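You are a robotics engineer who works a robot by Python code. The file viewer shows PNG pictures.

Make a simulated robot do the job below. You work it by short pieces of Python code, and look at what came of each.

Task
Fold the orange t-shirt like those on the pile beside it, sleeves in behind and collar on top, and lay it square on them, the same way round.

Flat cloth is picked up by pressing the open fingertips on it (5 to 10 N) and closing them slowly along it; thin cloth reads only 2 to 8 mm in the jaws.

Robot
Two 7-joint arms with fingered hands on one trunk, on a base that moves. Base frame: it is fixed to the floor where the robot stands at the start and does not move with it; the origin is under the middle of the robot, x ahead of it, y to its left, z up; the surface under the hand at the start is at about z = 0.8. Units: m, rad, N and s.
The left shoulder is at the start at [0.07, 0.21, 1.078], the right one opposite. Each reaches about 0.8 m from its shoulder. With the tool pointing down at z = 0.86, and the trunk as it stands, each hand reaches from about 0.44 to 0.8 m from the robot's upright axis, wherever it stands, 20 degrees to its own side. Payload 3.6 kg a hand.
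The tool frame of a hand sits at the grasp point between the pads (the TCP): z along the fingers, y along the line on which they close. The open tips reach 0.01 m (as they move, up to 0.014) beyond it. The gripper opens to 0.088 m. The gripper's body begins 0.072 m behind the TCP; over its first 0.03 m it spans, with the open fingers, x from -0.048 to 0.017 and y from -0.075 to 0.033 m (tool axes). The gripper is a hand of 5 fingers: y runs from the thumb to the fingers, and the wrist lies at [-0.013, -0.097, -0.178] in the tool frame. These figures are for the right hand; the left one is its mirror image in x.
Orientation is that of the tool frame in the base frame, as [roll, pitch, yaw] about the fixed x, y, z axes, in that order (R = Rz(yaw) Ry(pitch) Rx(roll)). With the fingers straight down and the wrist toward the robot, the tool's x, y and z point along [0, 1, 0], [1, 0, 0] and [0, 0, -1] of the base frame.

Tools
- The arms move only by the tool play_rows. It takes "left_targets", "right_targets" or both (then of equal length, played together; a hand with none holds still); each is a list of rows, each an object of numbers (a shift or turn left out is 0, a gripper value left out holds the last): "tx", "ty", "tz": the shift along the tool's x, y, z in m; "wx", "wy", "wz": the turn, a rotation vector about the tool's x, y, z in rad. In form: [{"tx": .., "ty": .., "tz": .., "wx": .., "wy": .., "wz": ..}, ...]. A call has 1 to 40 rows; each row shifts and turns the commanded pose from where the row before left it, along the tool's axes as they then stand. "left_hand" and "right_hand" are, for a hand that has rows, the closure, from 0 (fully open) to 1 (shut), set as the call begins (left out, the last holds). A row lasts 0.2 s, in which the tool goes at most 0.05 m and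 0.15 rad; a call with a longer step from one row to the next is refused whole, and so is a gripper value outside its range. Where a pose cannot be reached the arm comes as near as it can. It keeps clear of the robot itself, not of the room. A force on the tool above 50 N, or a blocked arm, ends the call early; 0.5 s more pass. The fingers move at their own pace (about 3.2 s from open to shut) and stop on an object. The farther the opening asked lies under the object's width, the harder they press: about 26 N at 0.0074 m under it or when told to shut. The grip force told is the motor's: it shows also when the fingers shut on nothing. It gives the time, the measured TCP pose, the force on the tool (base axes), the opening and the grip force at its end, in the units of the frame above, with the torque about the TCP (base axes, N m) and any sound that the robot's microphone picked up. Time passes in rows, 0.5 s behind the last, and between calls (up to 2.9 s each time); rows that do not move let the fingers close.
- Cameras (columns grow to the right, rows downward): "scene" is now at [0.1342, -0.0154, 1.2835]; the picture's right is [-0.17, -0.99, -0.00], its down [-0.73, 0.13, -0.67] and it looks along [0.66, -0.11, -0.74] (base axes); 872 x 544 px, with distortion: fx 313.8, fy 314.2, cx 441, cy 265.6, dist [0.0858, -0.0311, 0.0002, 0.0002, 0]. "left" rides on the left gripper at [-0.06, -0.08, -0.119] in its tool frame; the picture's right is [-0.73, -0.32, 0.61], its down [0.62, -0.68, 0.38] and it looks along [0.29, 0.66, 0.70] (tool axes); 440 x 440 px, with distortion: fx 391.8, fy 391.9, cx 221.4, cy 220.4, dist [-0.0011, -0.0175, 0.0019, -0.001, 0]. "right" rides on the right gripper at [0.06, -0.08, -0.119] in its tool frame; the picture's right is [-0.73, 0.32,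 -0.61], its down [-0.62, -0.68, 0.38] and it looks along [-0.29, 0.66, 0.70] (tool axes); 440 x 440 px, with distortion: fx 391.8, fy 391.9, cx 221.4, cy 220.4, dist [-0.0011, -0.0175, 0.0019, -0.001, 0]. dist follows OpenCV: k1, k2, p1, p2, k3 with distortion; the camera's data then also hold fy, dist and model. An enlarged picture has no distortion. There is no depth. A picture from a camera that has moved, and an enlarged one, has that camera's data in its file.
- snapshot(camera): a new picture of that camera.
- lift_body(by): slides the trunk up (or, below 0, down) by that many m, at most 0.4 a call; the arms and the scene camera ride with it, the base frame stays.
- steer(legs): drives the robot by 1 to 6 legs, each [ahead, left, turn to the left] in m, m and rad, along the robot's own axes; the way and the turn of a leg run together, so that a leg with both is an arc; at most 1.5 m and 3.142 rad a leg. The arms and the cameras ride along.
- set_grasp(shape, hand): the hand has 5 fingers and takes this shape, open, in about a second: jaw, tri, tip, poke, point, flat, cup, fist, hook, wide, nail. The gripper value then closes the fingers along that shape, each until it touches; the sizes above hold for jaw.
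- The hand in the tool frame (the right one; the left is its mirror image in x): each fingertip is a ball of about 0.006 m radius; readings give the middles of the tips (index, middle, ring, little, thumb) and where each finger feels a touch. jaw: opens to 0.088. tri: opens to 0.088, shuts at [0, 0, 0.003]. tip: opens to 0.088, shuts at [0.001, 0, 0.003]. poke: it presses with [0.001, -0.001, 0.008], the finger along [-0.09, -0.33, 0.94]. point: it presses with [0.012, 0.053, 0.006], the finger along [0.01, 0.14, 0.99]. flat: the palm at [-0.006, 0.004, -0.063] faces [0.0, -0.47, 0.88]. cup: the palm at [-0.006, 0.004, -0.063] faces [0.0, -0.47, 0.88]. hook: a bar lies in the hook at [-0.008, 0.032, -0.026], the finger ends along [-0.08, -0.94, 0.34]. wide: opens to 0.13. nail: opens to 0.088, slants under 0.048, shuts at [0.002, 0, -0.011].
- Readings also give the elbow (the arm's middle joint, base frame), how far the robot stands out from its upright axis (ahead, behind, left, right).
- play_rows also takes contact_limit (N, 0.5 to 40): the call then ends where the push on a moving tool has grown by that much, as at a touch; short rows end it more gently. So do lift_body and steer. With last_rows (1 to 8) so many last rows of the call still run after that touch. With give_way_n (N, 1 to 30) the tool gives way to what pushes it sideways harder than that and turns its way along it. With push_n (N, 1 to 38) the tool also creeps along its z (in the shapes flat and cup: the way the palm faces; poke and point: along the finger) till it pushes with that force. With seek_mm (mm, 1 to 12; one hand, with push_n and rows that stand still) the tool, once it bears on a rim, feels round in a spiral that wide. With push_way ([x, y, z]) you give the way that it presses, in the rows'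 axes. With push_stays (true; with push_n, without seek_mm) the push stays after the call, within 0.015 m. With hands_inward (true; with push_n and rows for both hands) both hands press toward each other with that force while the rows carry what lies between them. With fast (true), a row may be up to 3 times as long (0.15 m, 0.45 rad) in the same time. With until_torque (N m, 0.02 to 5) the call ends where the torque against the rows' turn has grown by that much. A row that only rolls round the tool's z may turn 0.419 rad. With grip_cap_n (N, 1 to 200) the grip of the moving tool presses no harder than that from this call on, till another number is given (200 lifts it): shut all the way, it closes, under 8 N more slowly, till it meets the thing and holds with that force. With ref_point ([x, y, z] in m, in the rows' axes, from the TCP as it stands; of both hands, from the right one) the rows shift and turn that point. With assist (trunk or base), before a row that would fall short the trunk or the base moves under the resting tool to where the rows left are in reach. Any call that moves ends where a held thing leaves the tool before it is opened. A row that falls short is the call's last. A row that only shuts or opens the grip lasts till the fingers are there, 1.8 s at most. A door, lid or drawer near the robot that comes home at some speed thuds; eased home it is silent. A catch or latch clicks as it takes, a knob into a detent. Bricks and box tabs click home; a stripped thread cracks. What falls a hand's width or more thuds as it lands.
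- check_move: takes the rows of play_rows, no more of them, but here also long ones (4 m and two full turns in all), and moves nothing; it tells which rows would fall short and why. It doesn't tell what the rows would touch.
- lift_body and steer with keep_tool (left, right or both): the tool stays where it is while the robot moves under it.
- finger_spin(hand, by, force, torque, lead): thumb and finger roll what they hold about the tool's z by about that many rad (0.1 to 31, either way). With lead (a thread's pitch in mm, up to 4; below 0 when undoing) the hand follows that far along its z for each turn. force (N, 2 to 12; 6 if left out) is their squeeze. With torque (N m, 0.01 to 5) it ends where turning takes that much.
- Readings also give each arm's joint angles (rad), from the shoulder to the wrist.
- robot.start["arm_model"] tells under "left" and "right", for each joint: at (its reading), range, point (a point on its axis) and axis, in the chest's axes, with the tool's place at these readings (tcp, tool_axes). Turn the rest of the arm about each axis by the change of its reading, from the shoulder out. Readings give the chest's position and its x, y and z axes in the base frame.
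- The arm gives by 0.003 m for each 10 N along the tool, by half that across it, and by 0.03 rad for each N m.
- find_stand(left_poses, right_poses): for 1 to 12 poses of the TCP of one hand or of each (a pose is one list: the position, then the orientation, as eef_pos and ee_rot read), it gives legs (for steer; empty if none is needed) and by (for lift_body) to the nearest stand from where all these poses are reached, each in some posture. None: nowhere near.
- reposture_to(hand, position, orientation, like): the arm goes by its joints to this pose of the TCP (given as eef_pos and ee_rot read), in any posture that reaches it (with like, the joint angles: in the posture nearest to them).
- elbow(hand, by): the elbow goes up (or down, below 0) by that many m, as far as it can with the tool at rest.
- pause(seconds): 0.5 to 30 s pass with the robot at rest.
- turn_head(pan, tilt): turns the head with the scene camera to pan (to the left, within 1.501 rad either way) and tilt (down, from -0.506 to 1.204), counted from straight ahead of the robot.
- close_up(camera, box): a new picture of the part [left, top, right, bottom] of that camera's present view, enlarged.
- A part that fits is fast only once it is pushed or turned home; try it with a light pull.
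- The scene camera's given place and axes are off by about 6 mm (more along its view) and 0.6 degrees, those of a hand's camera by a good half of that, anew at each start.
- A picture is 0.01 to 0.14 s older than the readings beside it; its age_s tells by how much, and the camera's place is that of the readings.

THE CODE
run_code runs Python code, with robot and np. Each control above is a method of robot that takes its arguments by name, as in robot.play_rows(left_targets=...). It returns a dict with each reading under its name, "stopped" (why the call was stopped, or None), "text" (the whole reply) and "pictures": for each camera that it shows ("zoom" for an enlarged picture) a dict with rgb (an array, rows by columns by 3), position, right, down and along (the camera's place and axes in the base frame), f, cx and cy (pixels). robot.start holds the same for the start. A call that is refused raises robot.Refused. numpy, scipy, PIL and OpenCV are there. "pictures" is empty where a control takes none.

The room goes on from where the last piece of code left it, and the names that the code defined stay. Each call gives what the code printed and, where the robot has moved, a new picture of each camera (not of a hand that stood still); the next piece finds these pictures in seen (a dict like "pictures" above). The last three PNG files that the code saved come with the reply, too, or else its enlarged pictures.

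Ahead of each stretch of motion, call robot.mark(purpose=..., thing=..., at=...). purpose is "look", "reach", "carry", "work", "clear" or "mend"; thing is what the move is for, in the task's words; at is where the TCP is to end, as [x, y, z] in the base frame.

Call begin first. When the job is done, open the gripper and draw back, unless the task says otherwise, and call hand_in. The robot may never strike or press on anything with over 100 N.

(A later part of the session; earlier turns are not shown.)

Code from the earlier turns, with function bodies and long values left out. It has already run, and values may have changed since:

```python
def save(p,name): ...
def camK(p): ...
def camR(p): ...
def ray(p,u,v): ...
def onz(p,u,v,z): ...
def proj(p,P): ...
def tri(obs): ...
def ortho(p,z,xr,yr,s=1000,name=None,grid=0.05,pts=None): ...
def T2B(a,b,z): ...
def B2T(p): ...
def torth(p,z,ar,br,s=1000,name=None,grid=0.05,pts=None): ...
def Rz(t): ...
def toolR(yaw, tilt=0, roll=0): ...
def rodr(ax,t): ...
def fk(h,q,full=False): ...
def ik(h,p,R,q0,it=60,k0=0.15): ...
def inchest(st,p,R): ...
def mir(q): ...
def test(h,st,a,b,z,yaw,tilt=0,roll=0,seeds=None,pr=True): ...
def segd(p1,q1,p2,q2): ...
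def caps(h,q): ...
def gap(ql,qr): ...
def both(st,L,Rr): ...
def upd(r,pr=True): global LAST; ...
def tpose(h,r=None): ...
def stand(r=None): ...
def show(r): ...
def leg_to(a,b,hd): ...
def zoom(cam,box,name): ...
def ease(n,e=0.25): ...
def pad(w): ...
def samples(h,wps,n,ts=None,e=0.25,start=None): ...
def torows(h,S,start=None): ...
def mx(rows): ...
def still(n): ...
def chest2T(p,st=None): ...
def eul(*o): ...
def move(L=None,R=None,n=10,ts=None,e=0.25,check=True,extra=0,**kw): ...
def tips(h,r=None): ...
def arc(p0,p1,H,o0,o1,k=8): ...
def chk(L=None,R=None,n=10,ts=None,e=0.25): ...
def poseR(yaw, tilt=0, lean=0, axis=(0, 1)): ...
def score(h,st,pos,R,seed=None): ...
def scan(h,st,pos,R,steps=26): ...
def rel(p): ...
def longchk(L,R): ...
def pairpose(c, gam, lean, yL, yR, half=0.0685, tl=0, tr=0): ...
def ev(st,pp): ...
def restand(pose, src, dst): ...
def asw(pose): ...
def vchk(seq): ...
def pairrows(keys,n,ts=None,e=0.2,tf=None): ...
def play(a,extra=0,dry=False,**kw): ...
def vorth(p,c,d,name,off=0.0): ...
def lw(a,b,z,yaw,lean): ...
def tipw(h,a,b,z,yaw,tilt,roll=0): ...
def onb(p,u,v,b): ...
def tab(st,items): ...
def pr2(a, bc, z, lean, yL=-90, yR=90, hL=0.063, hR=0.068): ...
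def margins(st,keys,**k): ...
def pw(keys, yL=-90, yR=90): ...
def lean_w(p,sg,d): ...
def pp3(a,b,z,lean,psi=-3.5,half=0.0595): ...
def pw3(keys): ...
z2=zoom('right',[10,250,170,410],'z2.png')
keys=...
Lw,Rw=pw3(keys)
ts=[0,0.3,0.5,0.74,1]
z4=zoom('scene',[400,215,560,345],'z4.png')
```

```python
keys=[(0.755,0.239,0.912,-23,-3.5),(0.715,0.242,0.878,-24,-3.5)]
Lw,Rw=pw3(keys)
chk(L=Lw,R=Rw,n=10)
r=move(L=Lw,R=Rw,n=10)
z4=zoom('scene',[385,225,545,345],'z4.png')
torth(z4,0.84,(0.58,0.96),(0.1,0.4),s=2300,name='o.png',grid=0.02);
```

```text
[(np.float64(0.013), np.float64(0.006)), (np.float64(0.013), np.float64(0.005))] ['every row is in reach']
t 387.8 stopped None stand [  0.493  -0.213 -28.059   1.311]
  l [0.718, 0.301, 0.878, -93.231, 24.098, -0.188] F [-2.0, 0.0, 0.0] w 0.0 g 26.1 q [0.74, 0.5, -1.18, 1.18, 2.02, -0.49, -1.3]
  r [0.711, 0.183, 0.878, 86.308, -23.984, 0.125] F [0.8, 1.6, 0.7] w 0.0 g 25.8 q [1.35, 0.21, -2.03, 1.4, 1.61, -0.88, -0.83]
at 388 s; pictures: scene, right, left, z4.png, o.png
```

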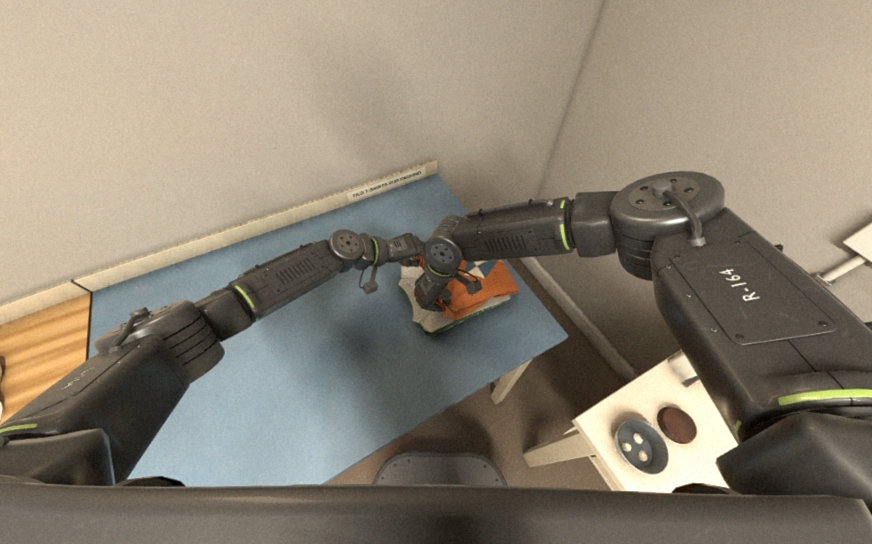

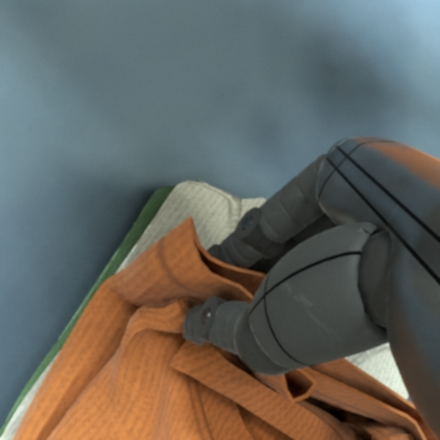

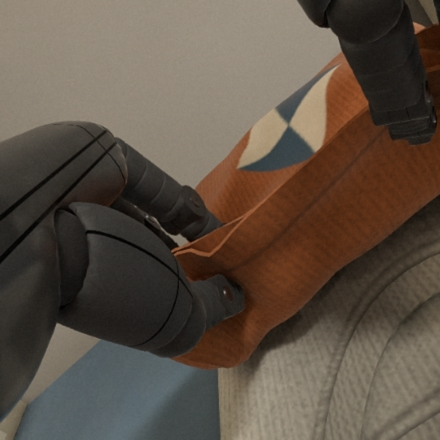

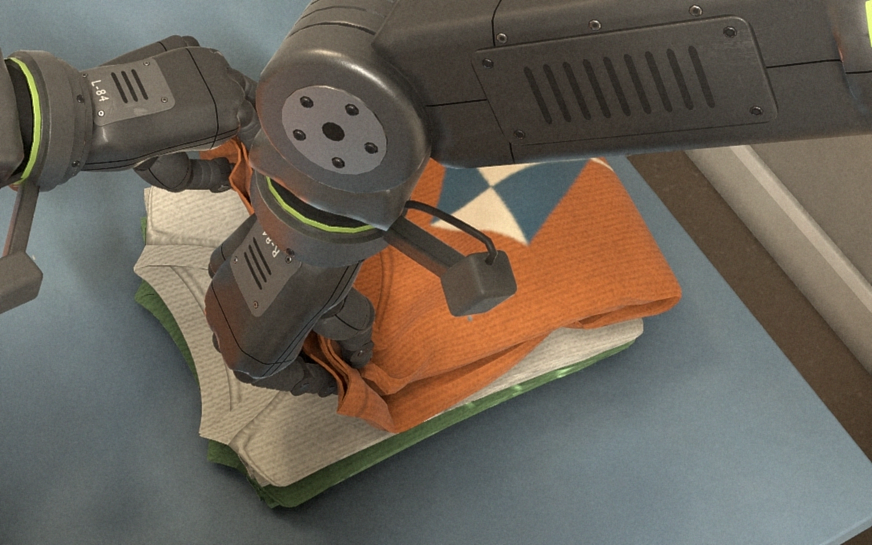

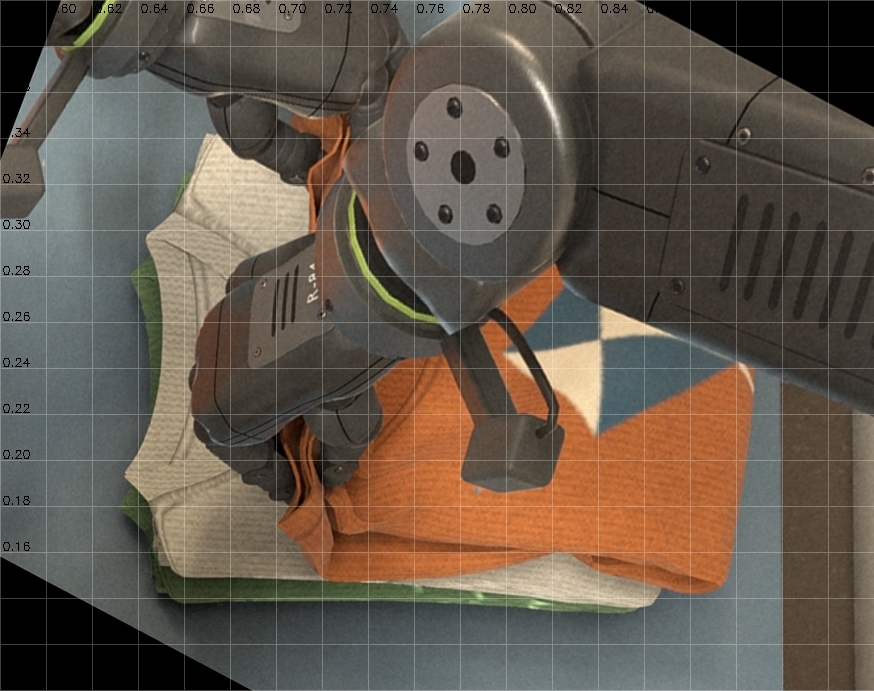

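```python
Lw,Rw=pw3([(0.694,0.24,0.867,-24,-3.5)])
r=move(L=Lw,R=Rw,n=5)
robot.mark(purpose="clear", thing="folded orange t-shirt", at=[float(x) for x in T2B(0.61,0.185,0.88)])
r=upd(robot.play_rows(left_targets=still(5),right_targets=still(5),left_hand=0.55,right_hand=0.55))
z4=zoom('scene',[385,225,545,345],'z4.png')
z2=zoom('right',[60,190,310,440],'z2.png')
z3=zoom('left',[130,130,400,400],'z3.png')
print([np.round(t,3) for t in tips('left')]);print([np.round(t,3) for t in tips('right')])
```

```text
t 390.0 stopped None stand [  0.493  -0.213 -28.059   1.311]
  l [0.698, 0.299, 0.867, -93.781, 24.27, 0.314] F [-1.9, -0.5, 0.5] w 0.0 g 26.3 q [0.68, 0.53, -1.13, 1.19, 2.04, -0.52, -1.38]
  r [0.691, 0.181, 0.867, 86.793, -24.098, 0.188] F [0.4, 0.3, 0.4] w 0.0 g 26.7 q [1.33, 0.16, -2.05, 1.37, 1.6, -0.86, -0.79]
t 391.9 stopped None stand [  0.493  -0.213 -28.059   1.311]
  l [0.697, 0.3, 0.867, -93.786, 24.27, 0.189] F [-1.1, -0.1, 0.1] w 0.0402 g 0.0 q [0.68, 0.53, -1.13, 1.19, 2.04, -0.52, -1.38]
  r [0.69, 0.18, 0.867, 86.793, -24.098, 0.188] F [-0.8, 1.4, -0.2] w 0.0391 g 0.0 q [1.33, 0.16, -2.05, 1.37, 1.6, -0.86, -0.79]
[array([0.723, 0.292, 0.875]), array([0.723, 0.307, 0.875]), array([0.723, 0.321, 0.878]), array([0.72 , 0.334, 0.887]), array([0.674, 0.301, 0.852])]
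[array([0.669, 0.177, 0.854]), array([0.669, 0.191, 0.852]), array([0.668, 0.204, 0.856]), array([0.663, 0.218, 0.864]), array([0.716, 0.179, 0.876])]
at 392 s; pictures: scene, right, left, z4.png, z2.png, z3.png
```

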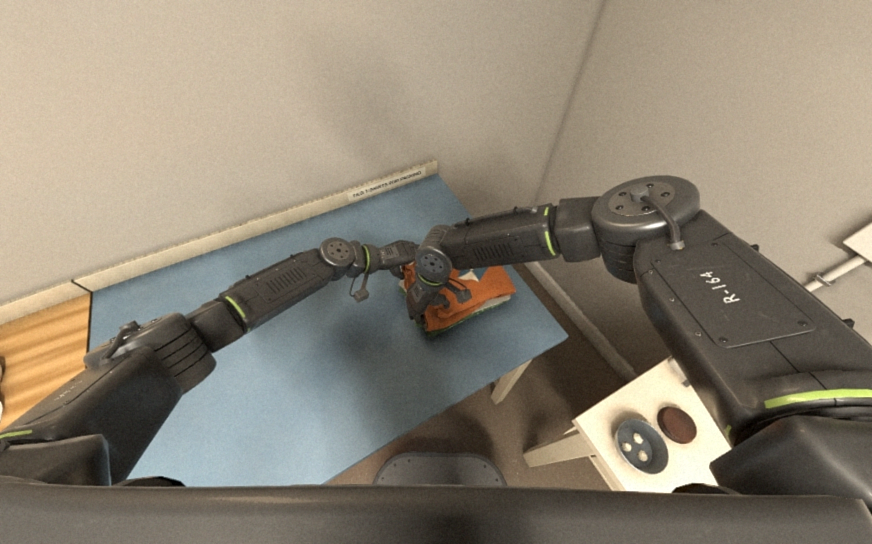

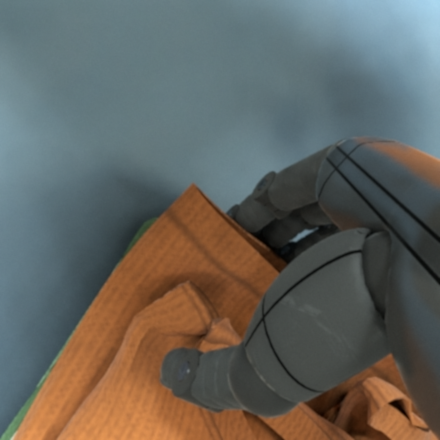

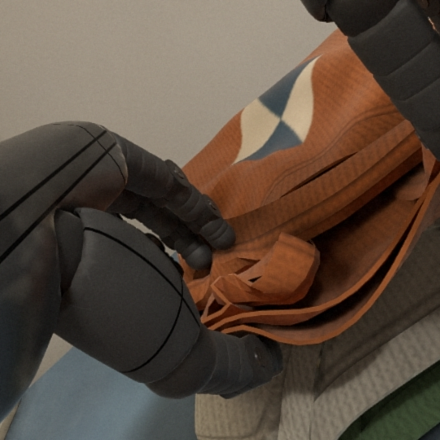

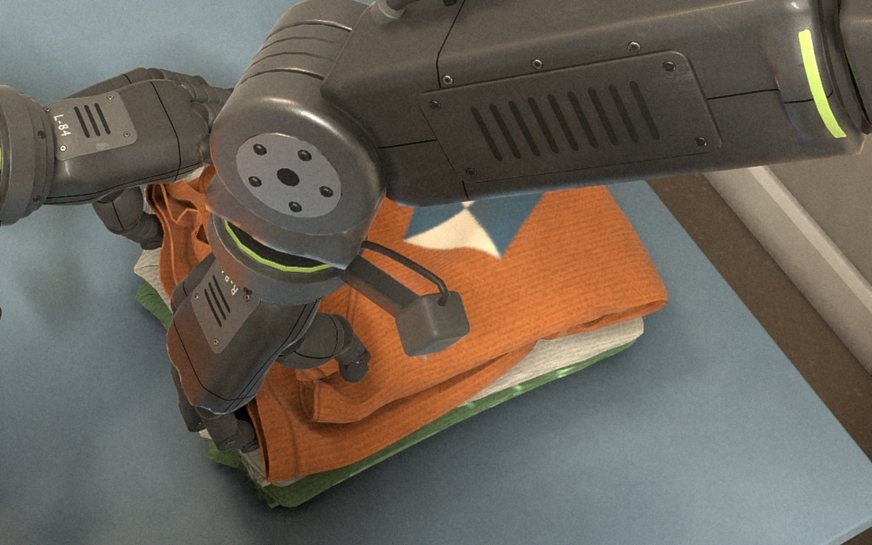

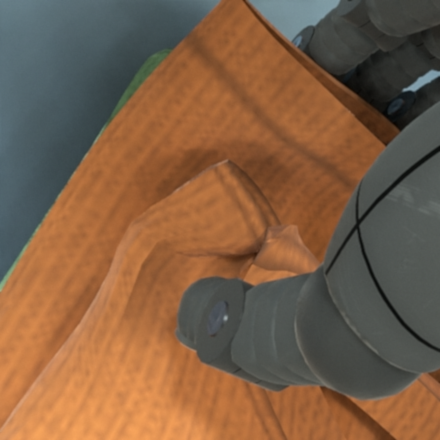

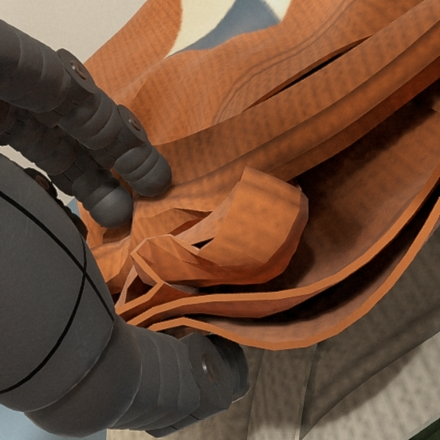

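```python
keys=[(0.696,0.24,0.864,-12,-3.5),(0.668,0.241,0.861,-6,-3.5),(0.622,0.244,0.858,-4,-3.5),(0.595,0.245,0.863,-4,-3.5),(0.565,0.245,0.905,-4,-3.5)]
Lw,Rw=pw3(keys);ts=[0,0.18,0.38,0.64,0.8,1]
chk(L=Lw,R=Rw,n=17,ts=ts,e=0.12)
r=move(L=Lw,R=Rw,n=17,ts=ts,e=0.12)
z4=zoom('scene',[385,225,545,345],'z4.png')
torth(z4,0.845,(0.58,0.96),(0.1,0.4),s=2300,name='o.png',grid=0.02);
```

```text
[(np.float64(0.017), np.float64(0.075)), (np.float64(0.017), np.float64(0.074))] ['every row is in reach']
t 396.7 stopped None stand [  0.493  -0.213 -28.059   1.31 ]
  l [0.57, 0.303, 0.905, -93.201, 3.873, 0.115] F [-0.5, 0.2, -0.3] w 0.0402 g 0.0 q [1.03, 0.93, -1.57, 1.63, 1.68, -0.53, -0.7]
  r [0.562, 0.185, 0.905, 86.421, -3.987, -0.115] F [-0.2, 0.7, 0.1] w 0.0391 g 0.1 q [1.26, 0.08, -1.9, 1.41, 1.75, -0.73, -0.84]
at 397 s; pictures: scene, right, left, z4.png, o.png
```

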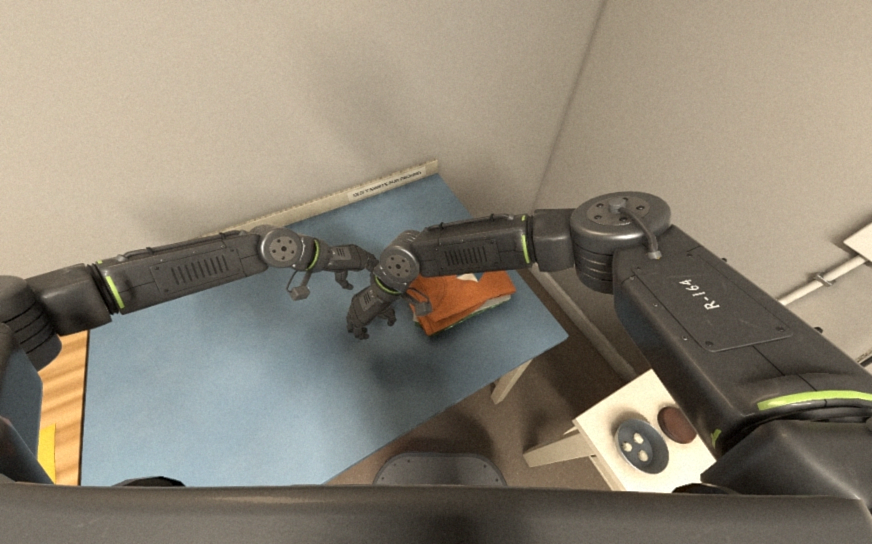

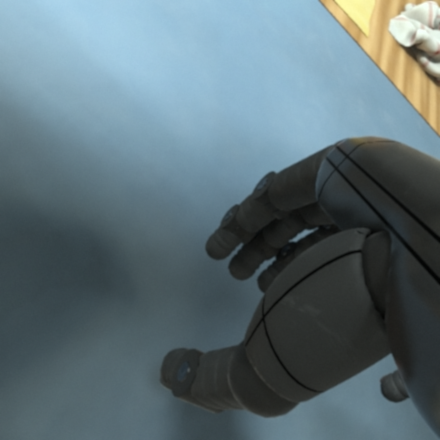

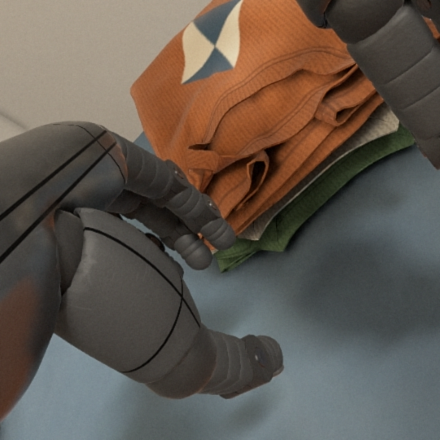

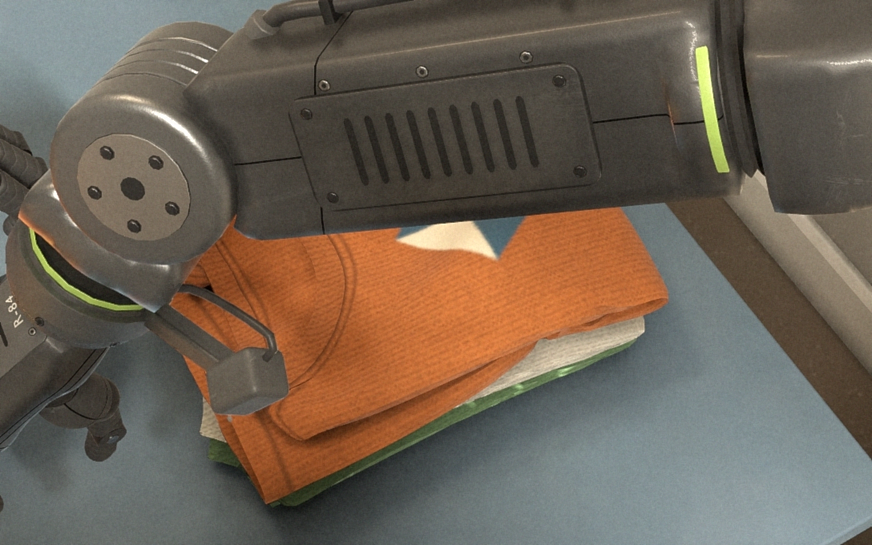

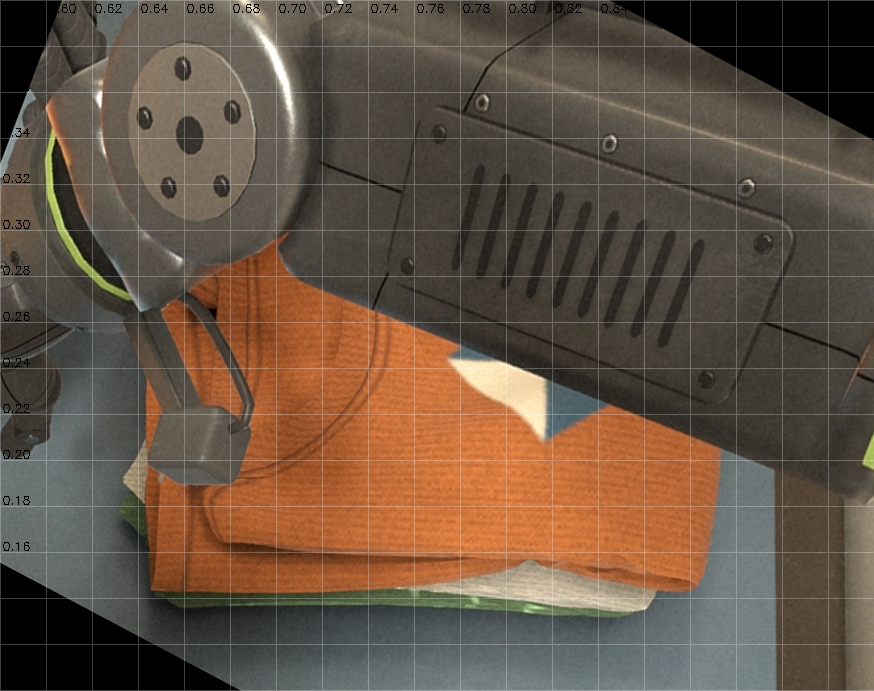

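```python
z3=zoom('left',[120,0,420,300],'z3.png')
Lw=[(0.50,0.30,0.96,-80,4),(0.42,0.28,1.0,-62,4)]
Rw=[(0.55,0.12,0.95,70,-2),(0.56,0.03,0.99,45,0)]
chk(L=Lw,R=Rw,n=12)
for Rw2 in ([(0.57,0.11,0.96,70,-2),(0.66,0.0,1.0,35,0)],[(0.57,0.11,0.96,68,-2),(0.70,-0.02,1.0,20,0)],[(0.59,0.11,0.96,68,-2),(0.76,-0.03,1.0,10,0)]):
    chk(L=Lw,R=Rw2,n=14)
```

```text
[(np.float64(0.02), np.float64(0.064)), (np.float64(0.02), np.float64(0.082))] ['every row is in reach']
[(np.float64(0.017), np.float64(0.055)), (np.float64(0.023), np.float64(0.091))] ['right hand would fall short: row 12, 13, 14 (row 12: joint 4 at its end (1 is at the shoulder); short by 0.01 m and 0.035 rad; the last pose is in reach with the trunk moved by 0.05 m; with assist the robot looks for a place from which the rows are in reach)']
[(np.float64(0.017), np.float64(0.055)), (np.float64(0.028), np.float64(0.115))] ['right hand would fall short: row 11, 12, 13 (row 11: joint 4 at its end (1 is at the shoulder); short by 0.029 m and 0.122 rad; the last pose is in reach with the trunk moved by -0.35 m; with assist the robot looks for a place from which the rows are in reach)']
[(np.float64(0.017), np.float64(0.055)), (np.float64(0.03), np.float64(0.135))] ['right hand would fall short: row 10, 11, 12, 13 (row 10: joint 4 at its end (1 is at the shoulder); short by 0.019 m and 0.087 rad; the last pose is in reach with the trunk moved by -0.35 m; with assist the robot looks for a place from which the rows are in reach)']
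at 397 s; pictures: scene, z3.png
```

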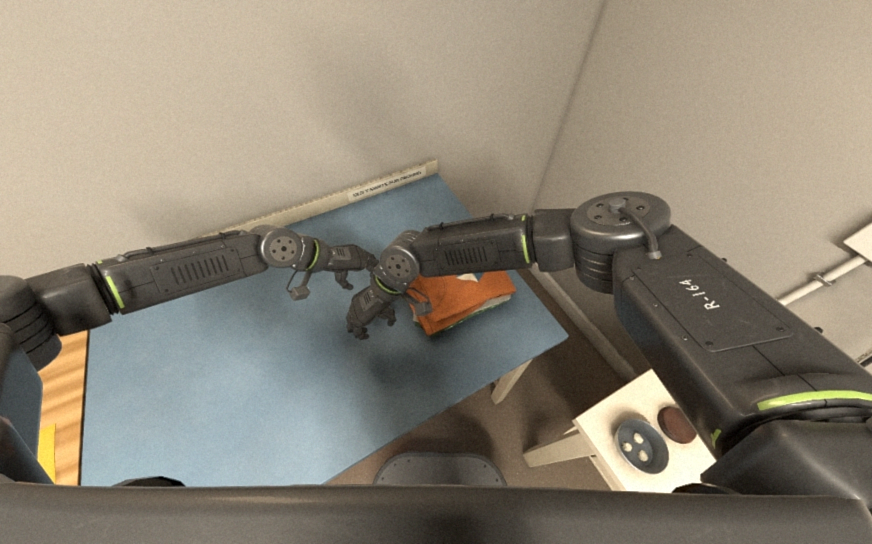

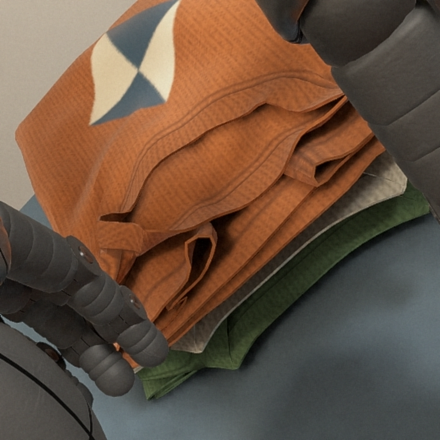

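```python
Lw=[(0.53,0.305,0.945,-92,4),(0.485,0.305,0.985,-90,2)]
Rw=[(0.55,0.115,0.935,70,-2),(0.55,0.02,0.95,45,0)]
chk(L=Lw,R=Rw,n=11)
robot.mark(purpose="clear", thing="folded orange t-shirt", at=[float(x) for x in T2B(0.55,0.02,0.95)])
r=move(L=Lw,R=Rw,n=11,left_hand=0.0,right_hand=0.0)
z4=zoom('scene',[385,225,545,345],'z4.png')
torth(z4,0.845,(0.58,0.96),(0.1,0.4),s=2300,name='o.png',grid=0.02);
```

```text
[(np.float64(0.014), np.float64(0.013)), (np.float64(0.021), np.float64(0.089))] ['every row is in reach']
t 400.0 stopped None stand [  0.493  -0.213 -28.059   1.31 ]
  l [0.485, 0.306, 0.985, -90.391, 1.925, 0.172] F [-0.4, -0.1, -0.2] w 0.0822 g 0.2 q [1.14, 1.25, -1.54, 1.89, 1.74, -0.66, -0.68]
  r [0.55, 0.02, 0.95, 44.89, 0.023, 0.286] F [-0.1, 0.6, 0.7] w 0.0828 g 0.0 q [1.0, 0.44, -1.86, 2.34, 0.38, -1.1, 0.81]
at 400 s; pictures: scene, right, left, z4.png, o.png
```

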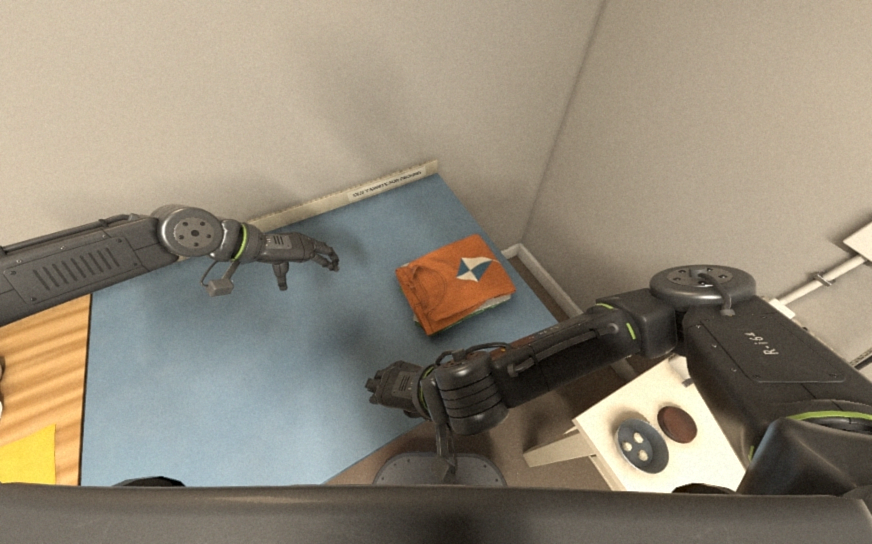

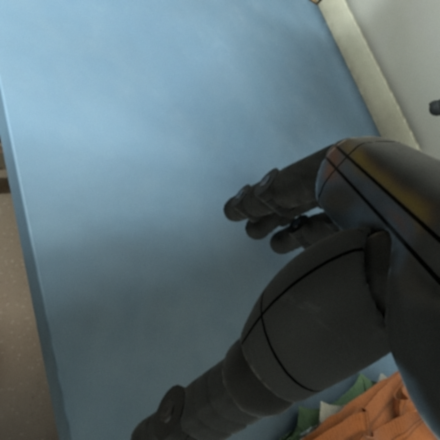

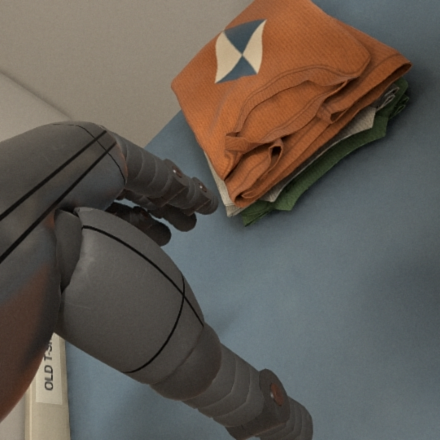

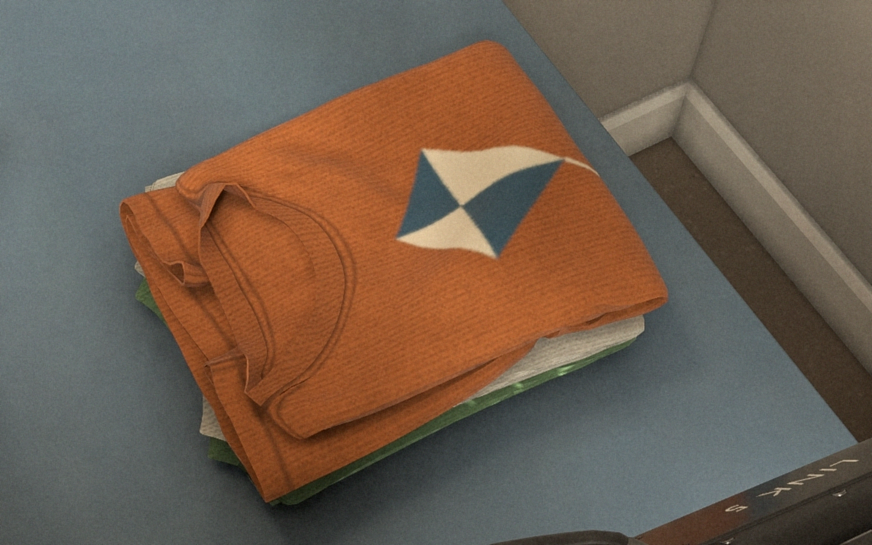

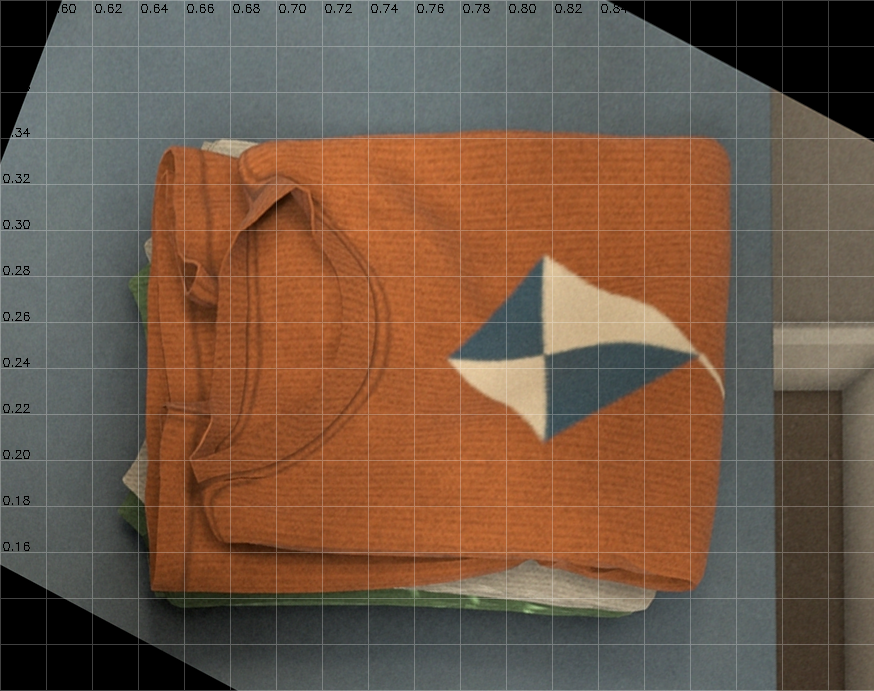

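```python
z3=zoom('left',[160,0,420,240],'z3.png')
z5=zoom('scene',[390,250,470,335],'z5.png')
pl=seen['left']
for nm,a,b in [('kite centre',(242,54),(460,204)),('kite far',(215,83),(421,149)),('kite near',(256,74),(397,239)),('kite x',(267,20),(498,259))]:
    X,e=tri([(pl,*a),(z4,*b)]);print(nm,np.round(B2T(X),3),np.round(e,4))
```

```text
kite centre [0.807 0.235 0.872] [0.0025 0.0025]
kite far [0.808 0.278 0.87 ] [0.0029 0.0029]
kite near [0.771 0.238 0.864] [0.0036 0.0036]
kite x [0.804 0.194 0.88 ] [0.003 0.003]
at 400 s; pictures: z3.png, z5.png
```

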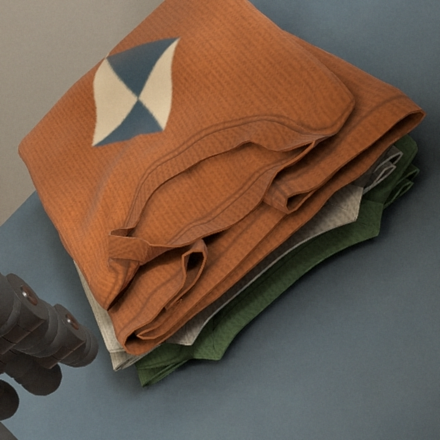

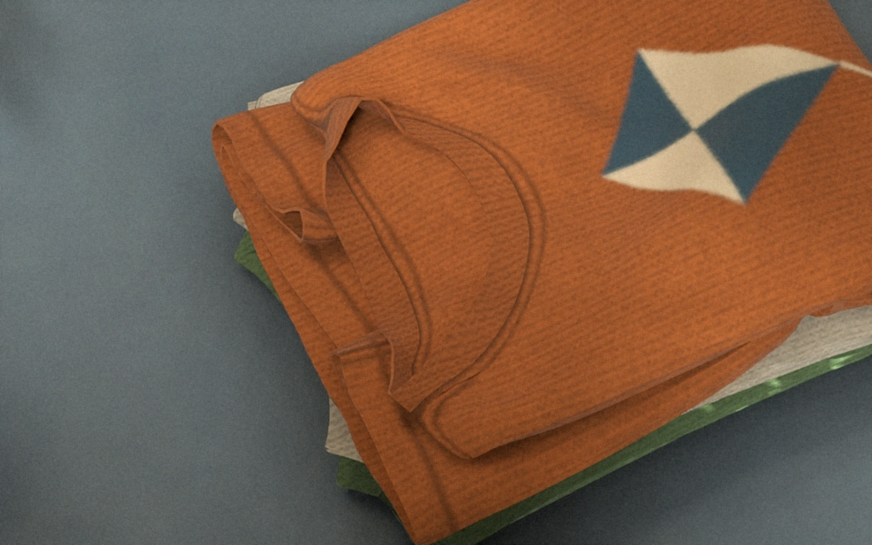

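```python
for nm,a,b in [('white near tip',(z3,358,218),(z5,326,452)),('white far tip',(z3,192,346),(z5,233,215)),('green near tip',(z3,378,235),(z5,338,488)),('green far tip',(z3,221,358),(z5,235,256)),
               ('hem near corner',(z3,424,115),(z4,267,503)),('near shoulder',(z3,353,100),(z5,472,457)),('kite centre',(z3,137,98),(z5,694,129)),('kite far',(z3,93,146),(z5,638,49)),('kite top',(z3,163,131),(z5,602,177)),('kite near',(z3,179,38),(z5,746,206)),('kite tail',(z3,108,58),(z5,838,65)),('near collar tip',(z3,318,143),(z5,388,385)),('far collar tip',(z3,108,236),(z5,362,99))]:
    X,e=tri([a,b]);print('%-16s'%nm,np.round(B2T(X),3),np.round(e,4))
```

```text
white near tip   [0.636 0.197 0.835] [0.0023 0.0023]
white far tip    [0.645 0.303 0.833] [0.0012 0.0012]
green near tip   [0.637 0.192 0.813] [0.003 0.003]
green far tip    [0.641 0.297 0.814] [0.0012 0.0012]
hem near corner  [0.648 0.145 0.847] [0.003 0.003]
near shoulder    [0.676 0.161 0.859] [0.0025 0.0025]
kite centre      [0.808 0.236 0.871] [0.0031 0.0031]
kite far         [0.808 0.278 0.869] [0.0027 0.0027]
kite top         [0.77  0.237 0.863] [0.0032 0.0032]
kite near        [0.804 0.194 0.881] [0.0035 0.0035]
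kite tail        [0.869 0.232 0.875] [0.0028 0.0028]
near collar tip  [0.659 0.191 0.871] [0.0001 0.0001]
far collar tip   [0.701 0.297 0.885] [0.0028 0.0028]
at 400 s; pictures: none, as the robot has not moved
```

```python
z6=zoom('scene',[440,270,530,335],'z6.png')
z7=zoom('left',[195,100,295,200],'z7.png')
z8=zoom('scene',[425,225,525,300],'z8.png')
```

```text
at 400 s; pictures: z6.png, z7.png, z8.png
```

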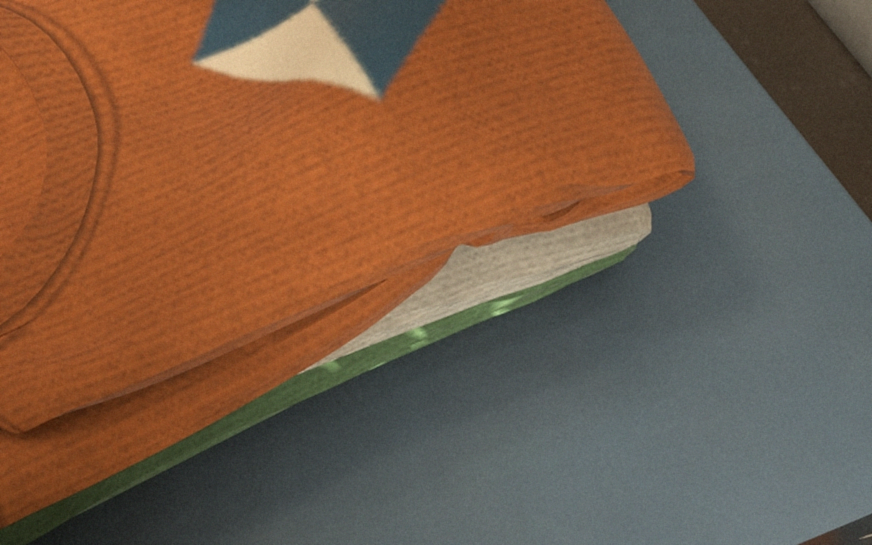

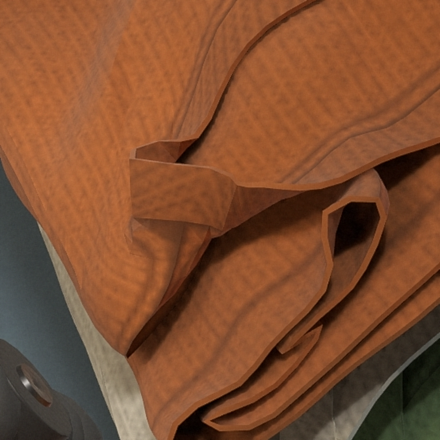

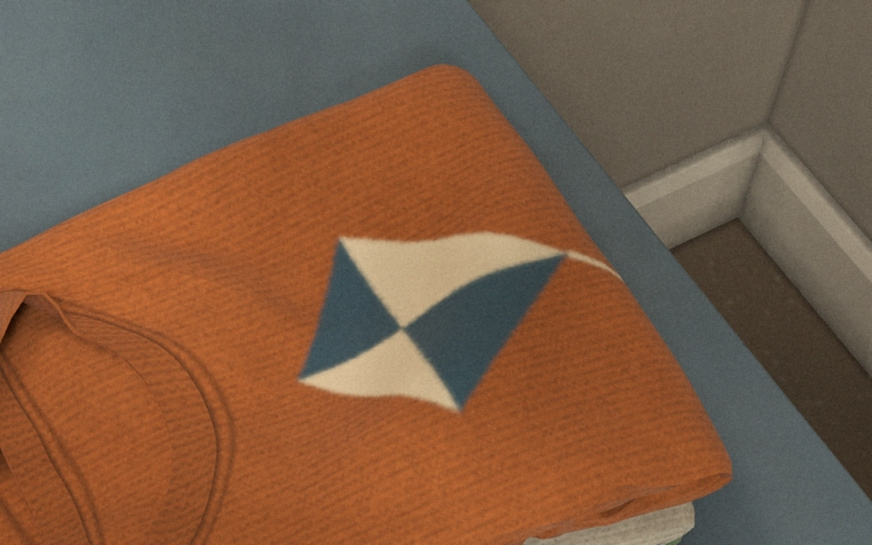

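```python
Lw=[(0.58,0.298,0.96,-91,-3),(0.665,0.294,0.925,-92,-7),(0.68,0.293,0.90,-92,-8),(0.68,0.293,0.879,-92,-8)]
Rw=[(0.66,0.11,0.955,27,0),(0.79,0.21,0.935,4,0),(0.82,0.232,0.90,-3,0),(0.82,0.233,0.866,-3,0)]
ts=[0,0.32,0.62,0.8,1]
chk(L=Lw,R=Rw,n=18,ts=ts,e=0.25)
robot.mark(purpose="work", thing="smooth the folded orange t-shirt", at=[float(x) for x in T2B(0.82,0.233,0.858)])
r=move(L=Lw,R=Rw,n=18,ts=ts,e=0.25)
r=upd(robot.play_rows(right_targets=still(7),push_n=4))
z7=zoom('left',[130,110,350,330],'z7.png')
z4=zoom('scene',[385,225,545,345],'z4.png')
print([np.round(t,3) for t in tips('left')]);print([np.round(t,3) for t in tips('right')])
```

```text
[(np.float64(0.025), np.float64(0.019)), (np.float64(0.044), np.float64(0.106))] ['every row is in reach']
t 404.7 stopped None stand [  0.493  -0.213 -28.059   1.31 ]
  l [0.68, 0.293, 0.879, -92.022, -7.883, -0.231] F [-0.1, 0.0, 0.3] w 0.0822 g 0.2 q [1.11, 0.51, -1.63, 1.33, 1.4, -0.71, -0.32]
  r [0.821, 0.234, 0.867, -2.895, 0.492, 0.0] F [0.1, 0.2, 1.6] w 0.0828 g 0.1 q [1.01, 0.57, -1.62, 1.5, 0.55, -0.71, 0.93]
t 406.7 stopped None stand [  0.493  -0.213 -28.059   1.31 ]
  l [0.68, 0.293, 0.879, -92.022, -7.883, -0.231] F [-0.2, 0.1, 0.5] w 0.0822 g 0.1 q [1.11, 0.51, -1.63, 1.33, 1.4, -0.71, -0.32]
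  r [0.821, 0.234, 0.864, -2.895, 0.378, -0.0] F [-0.3, 0.7, 2.7] w 0.0819 g 0.1 q [1.0, 0.56, -1.62, 1.49, 0.54, -0.71, 0.93]
[array([0.726, 0.286, 0.87 ]), array([0.729, 0.301, 0.87 ]), array([0.73 , 0.315, 0.871]), array([0.73 , 0.328, 0.888]), array([0.629, 0.295, 0.884])]
[array([0.819, 0.284, 0.863]), array([0.832, 0.283, 0.862]), array([0.847, 0.283, 0.864]), array([0.859, 0.277, 0.88 ]), array([0.818, 0.184, 0.863])]
at 407 s; pictures: scene, right, left, z7.png, z4.png
```

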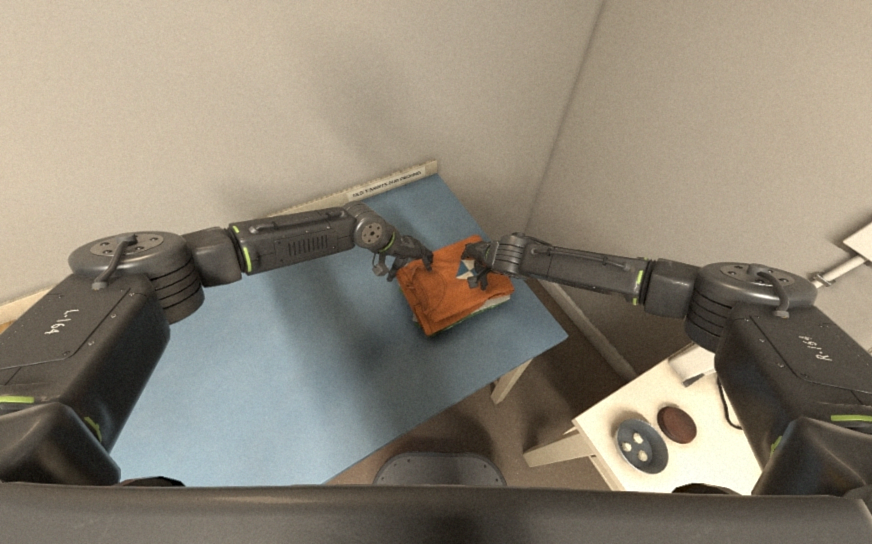

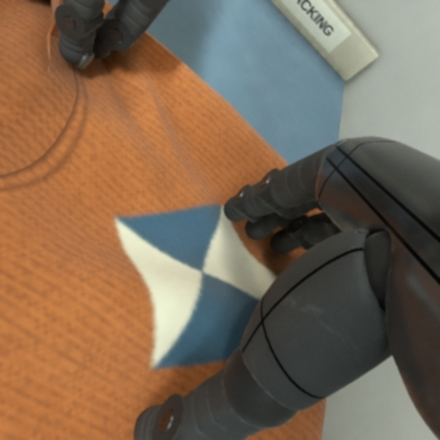

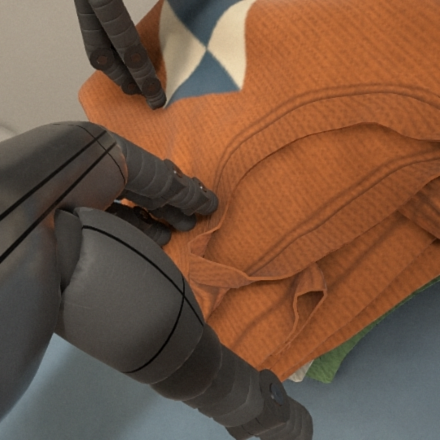

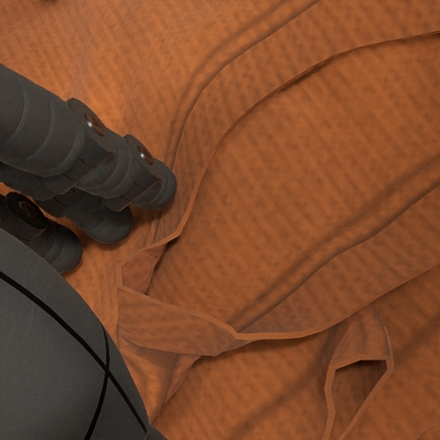

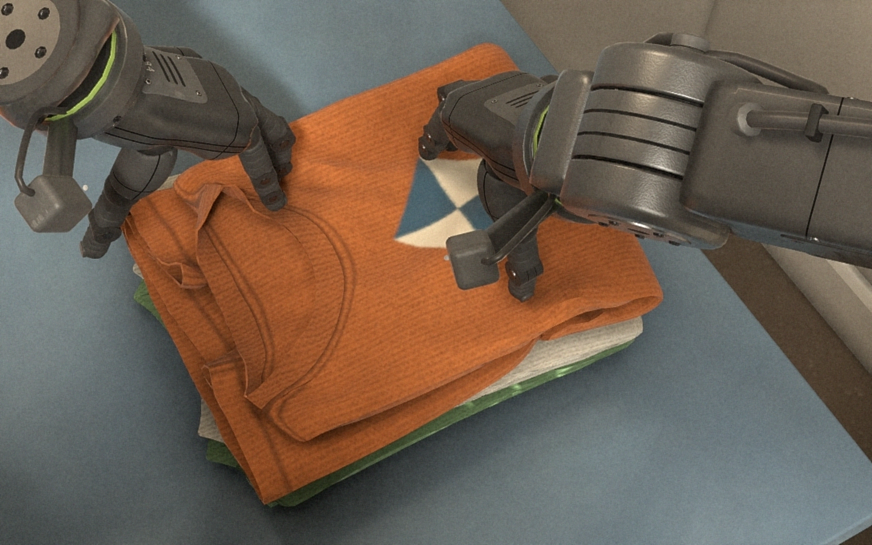

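```python
Lw=[(0.66,0.294,0.874,-92,-8),(0.63,0.295,0.869,-92,-8),(0.60,0.297,0.868,-92,-8),(0.575,0.298,0.885,-92,-7),(0.535,0.30,0.94,-91,-4)]
pR=tpose('right')
Rw=[tuple(pR+np.array([0,0,d,0,0,0])) for d in (-0.002,-0.003,-0.003,-0.003,-0.003)]
ts=[0,0.16,0.38,0.6,0.76,1]
chk(L=Lw,R=Rw,n=15,ts=ts,e=0.15)
robot.mark(purpose="work", thing="collar of the orange t-shirt", at=[float(x) for x in T2B(0.535,0.30,0.94)])
r=move(L=Lw,R=Rw,n=15,ts=ts,e=0.15)
z4=zoom('scene',[385,225,545,345],'z4.png')
```

```text
[(np.float64(0.022), np.float64(0.018)), (np.float64(0.001), np.float64(0.0))] ['every row is in reach']
t 413.5 stopped None stand [  0.493  -0.213 -28.059   1.311]
  l [0.534, 0.3, 0.941, -90.672, -4.274, -0.0] F [-0.3, -0.1, 0.2] w 0.0822 g 0.0 q [1.15, 1.03, -1.62, 1.78, 1.5, -0.68, -0.43]
  r [0.82, 0.234, 0.862, -3.009, 0.607, -0.0] F [-1.1, 0.4, 3.4] w 0.0775 g 0.1 q [1.0, 0.56, -1.62, 1.48, 0.53, -0.7, 0.93]
at 414 s; pictures: scene, left, z4.png
```

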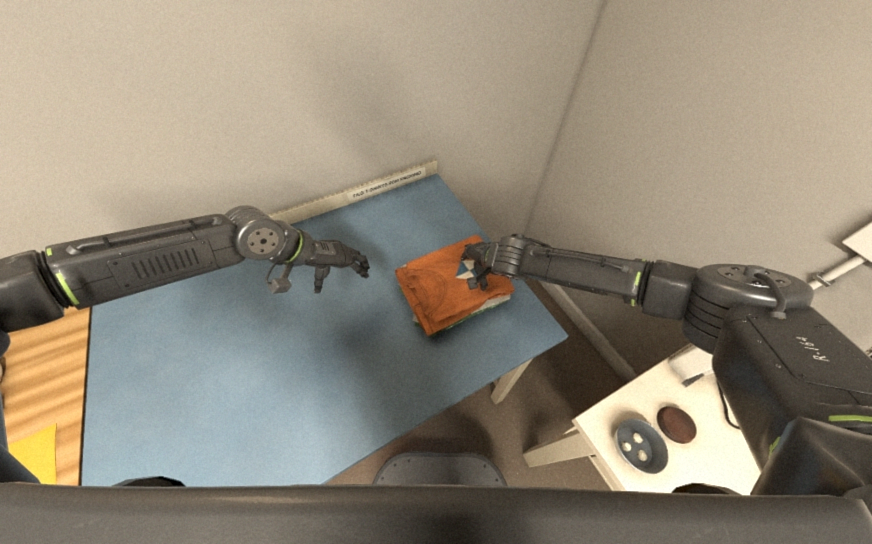

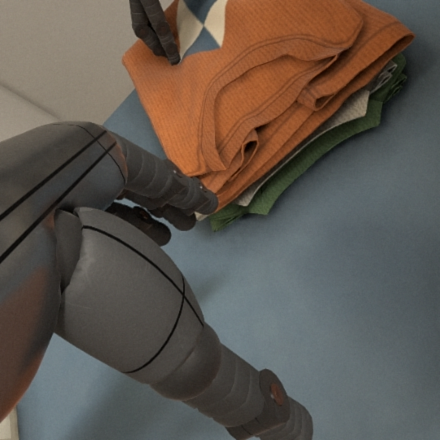

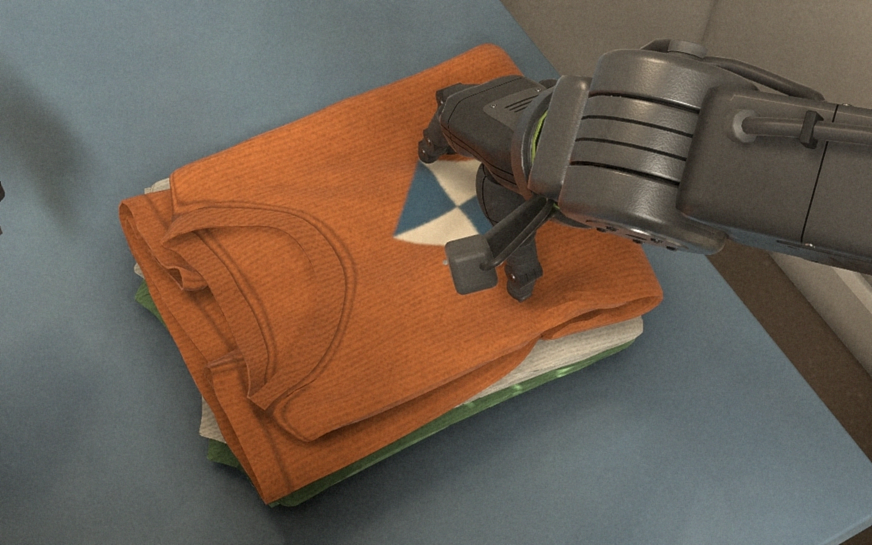

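```python
Rw=[(0.82,0.232,0.905,-3,0),(0.775,0.18,0.95,7,0),(0.665,0.085,0.965,27,0),(0.565,0.025,0.96,42,0)]
Lw=[(0.525,0.301,0.948,-90.5,-3),(0.51,0.303,0.963,-90.5,-1),(0.495,0.304,0.977,-90.3,1),(0.485,0.305,0.985,-90,2)]
ts=[0,0.2,0.42,0.72,1]
chk(L=Lw,R=Rw,n=16,ts=ts)
robot.mark(purpose="clear", thing="folded orange t-shirt", at=[float(x) for x in T2B(0.565,0.025,0.96)])
r=move(L=Lw,R=Rw,n=16,ts=ts,left_hand=0.0,right_hand=0.0)
z4=zoom('scene',[385,225,545,345],'z4.png')
z3=zoom('left',[160,0,420,240],'z3.png')
torth(z4,0.855,(0.58,0.96),(0.1,0.4),s=2300,name='o.png',grid=0.02);
```

```text
[(np.float64(0.008), np.float64(0.013)), (np.float64(0.041), np.float64(0.098))] ['every row is in reach']
t 421.1 stopped None stand [  0.493  -0.213 -28.059   1.31 ]
  l [0.486, 0.305, 0.984, -90.325, 1.81, -0.115] F [-0.4, 0.3, 0.1] w 0.0822 g 0.1 q [1.13, 1.25, -1.53, 1.89, 1.74, -0.66, -0.67]
  r [0.565, 0.025, 0.961, 42.025, -0.32, 0.0] F [-0.5, 0.2, 0.2] w 0.0838 g 0.1 q [1.0, 0.48, -1.82, 2.38, 0.4, -1.13, 0.82]
at 421 s; pictures: scene, right, left, z4.png, z3.png, o.png
```

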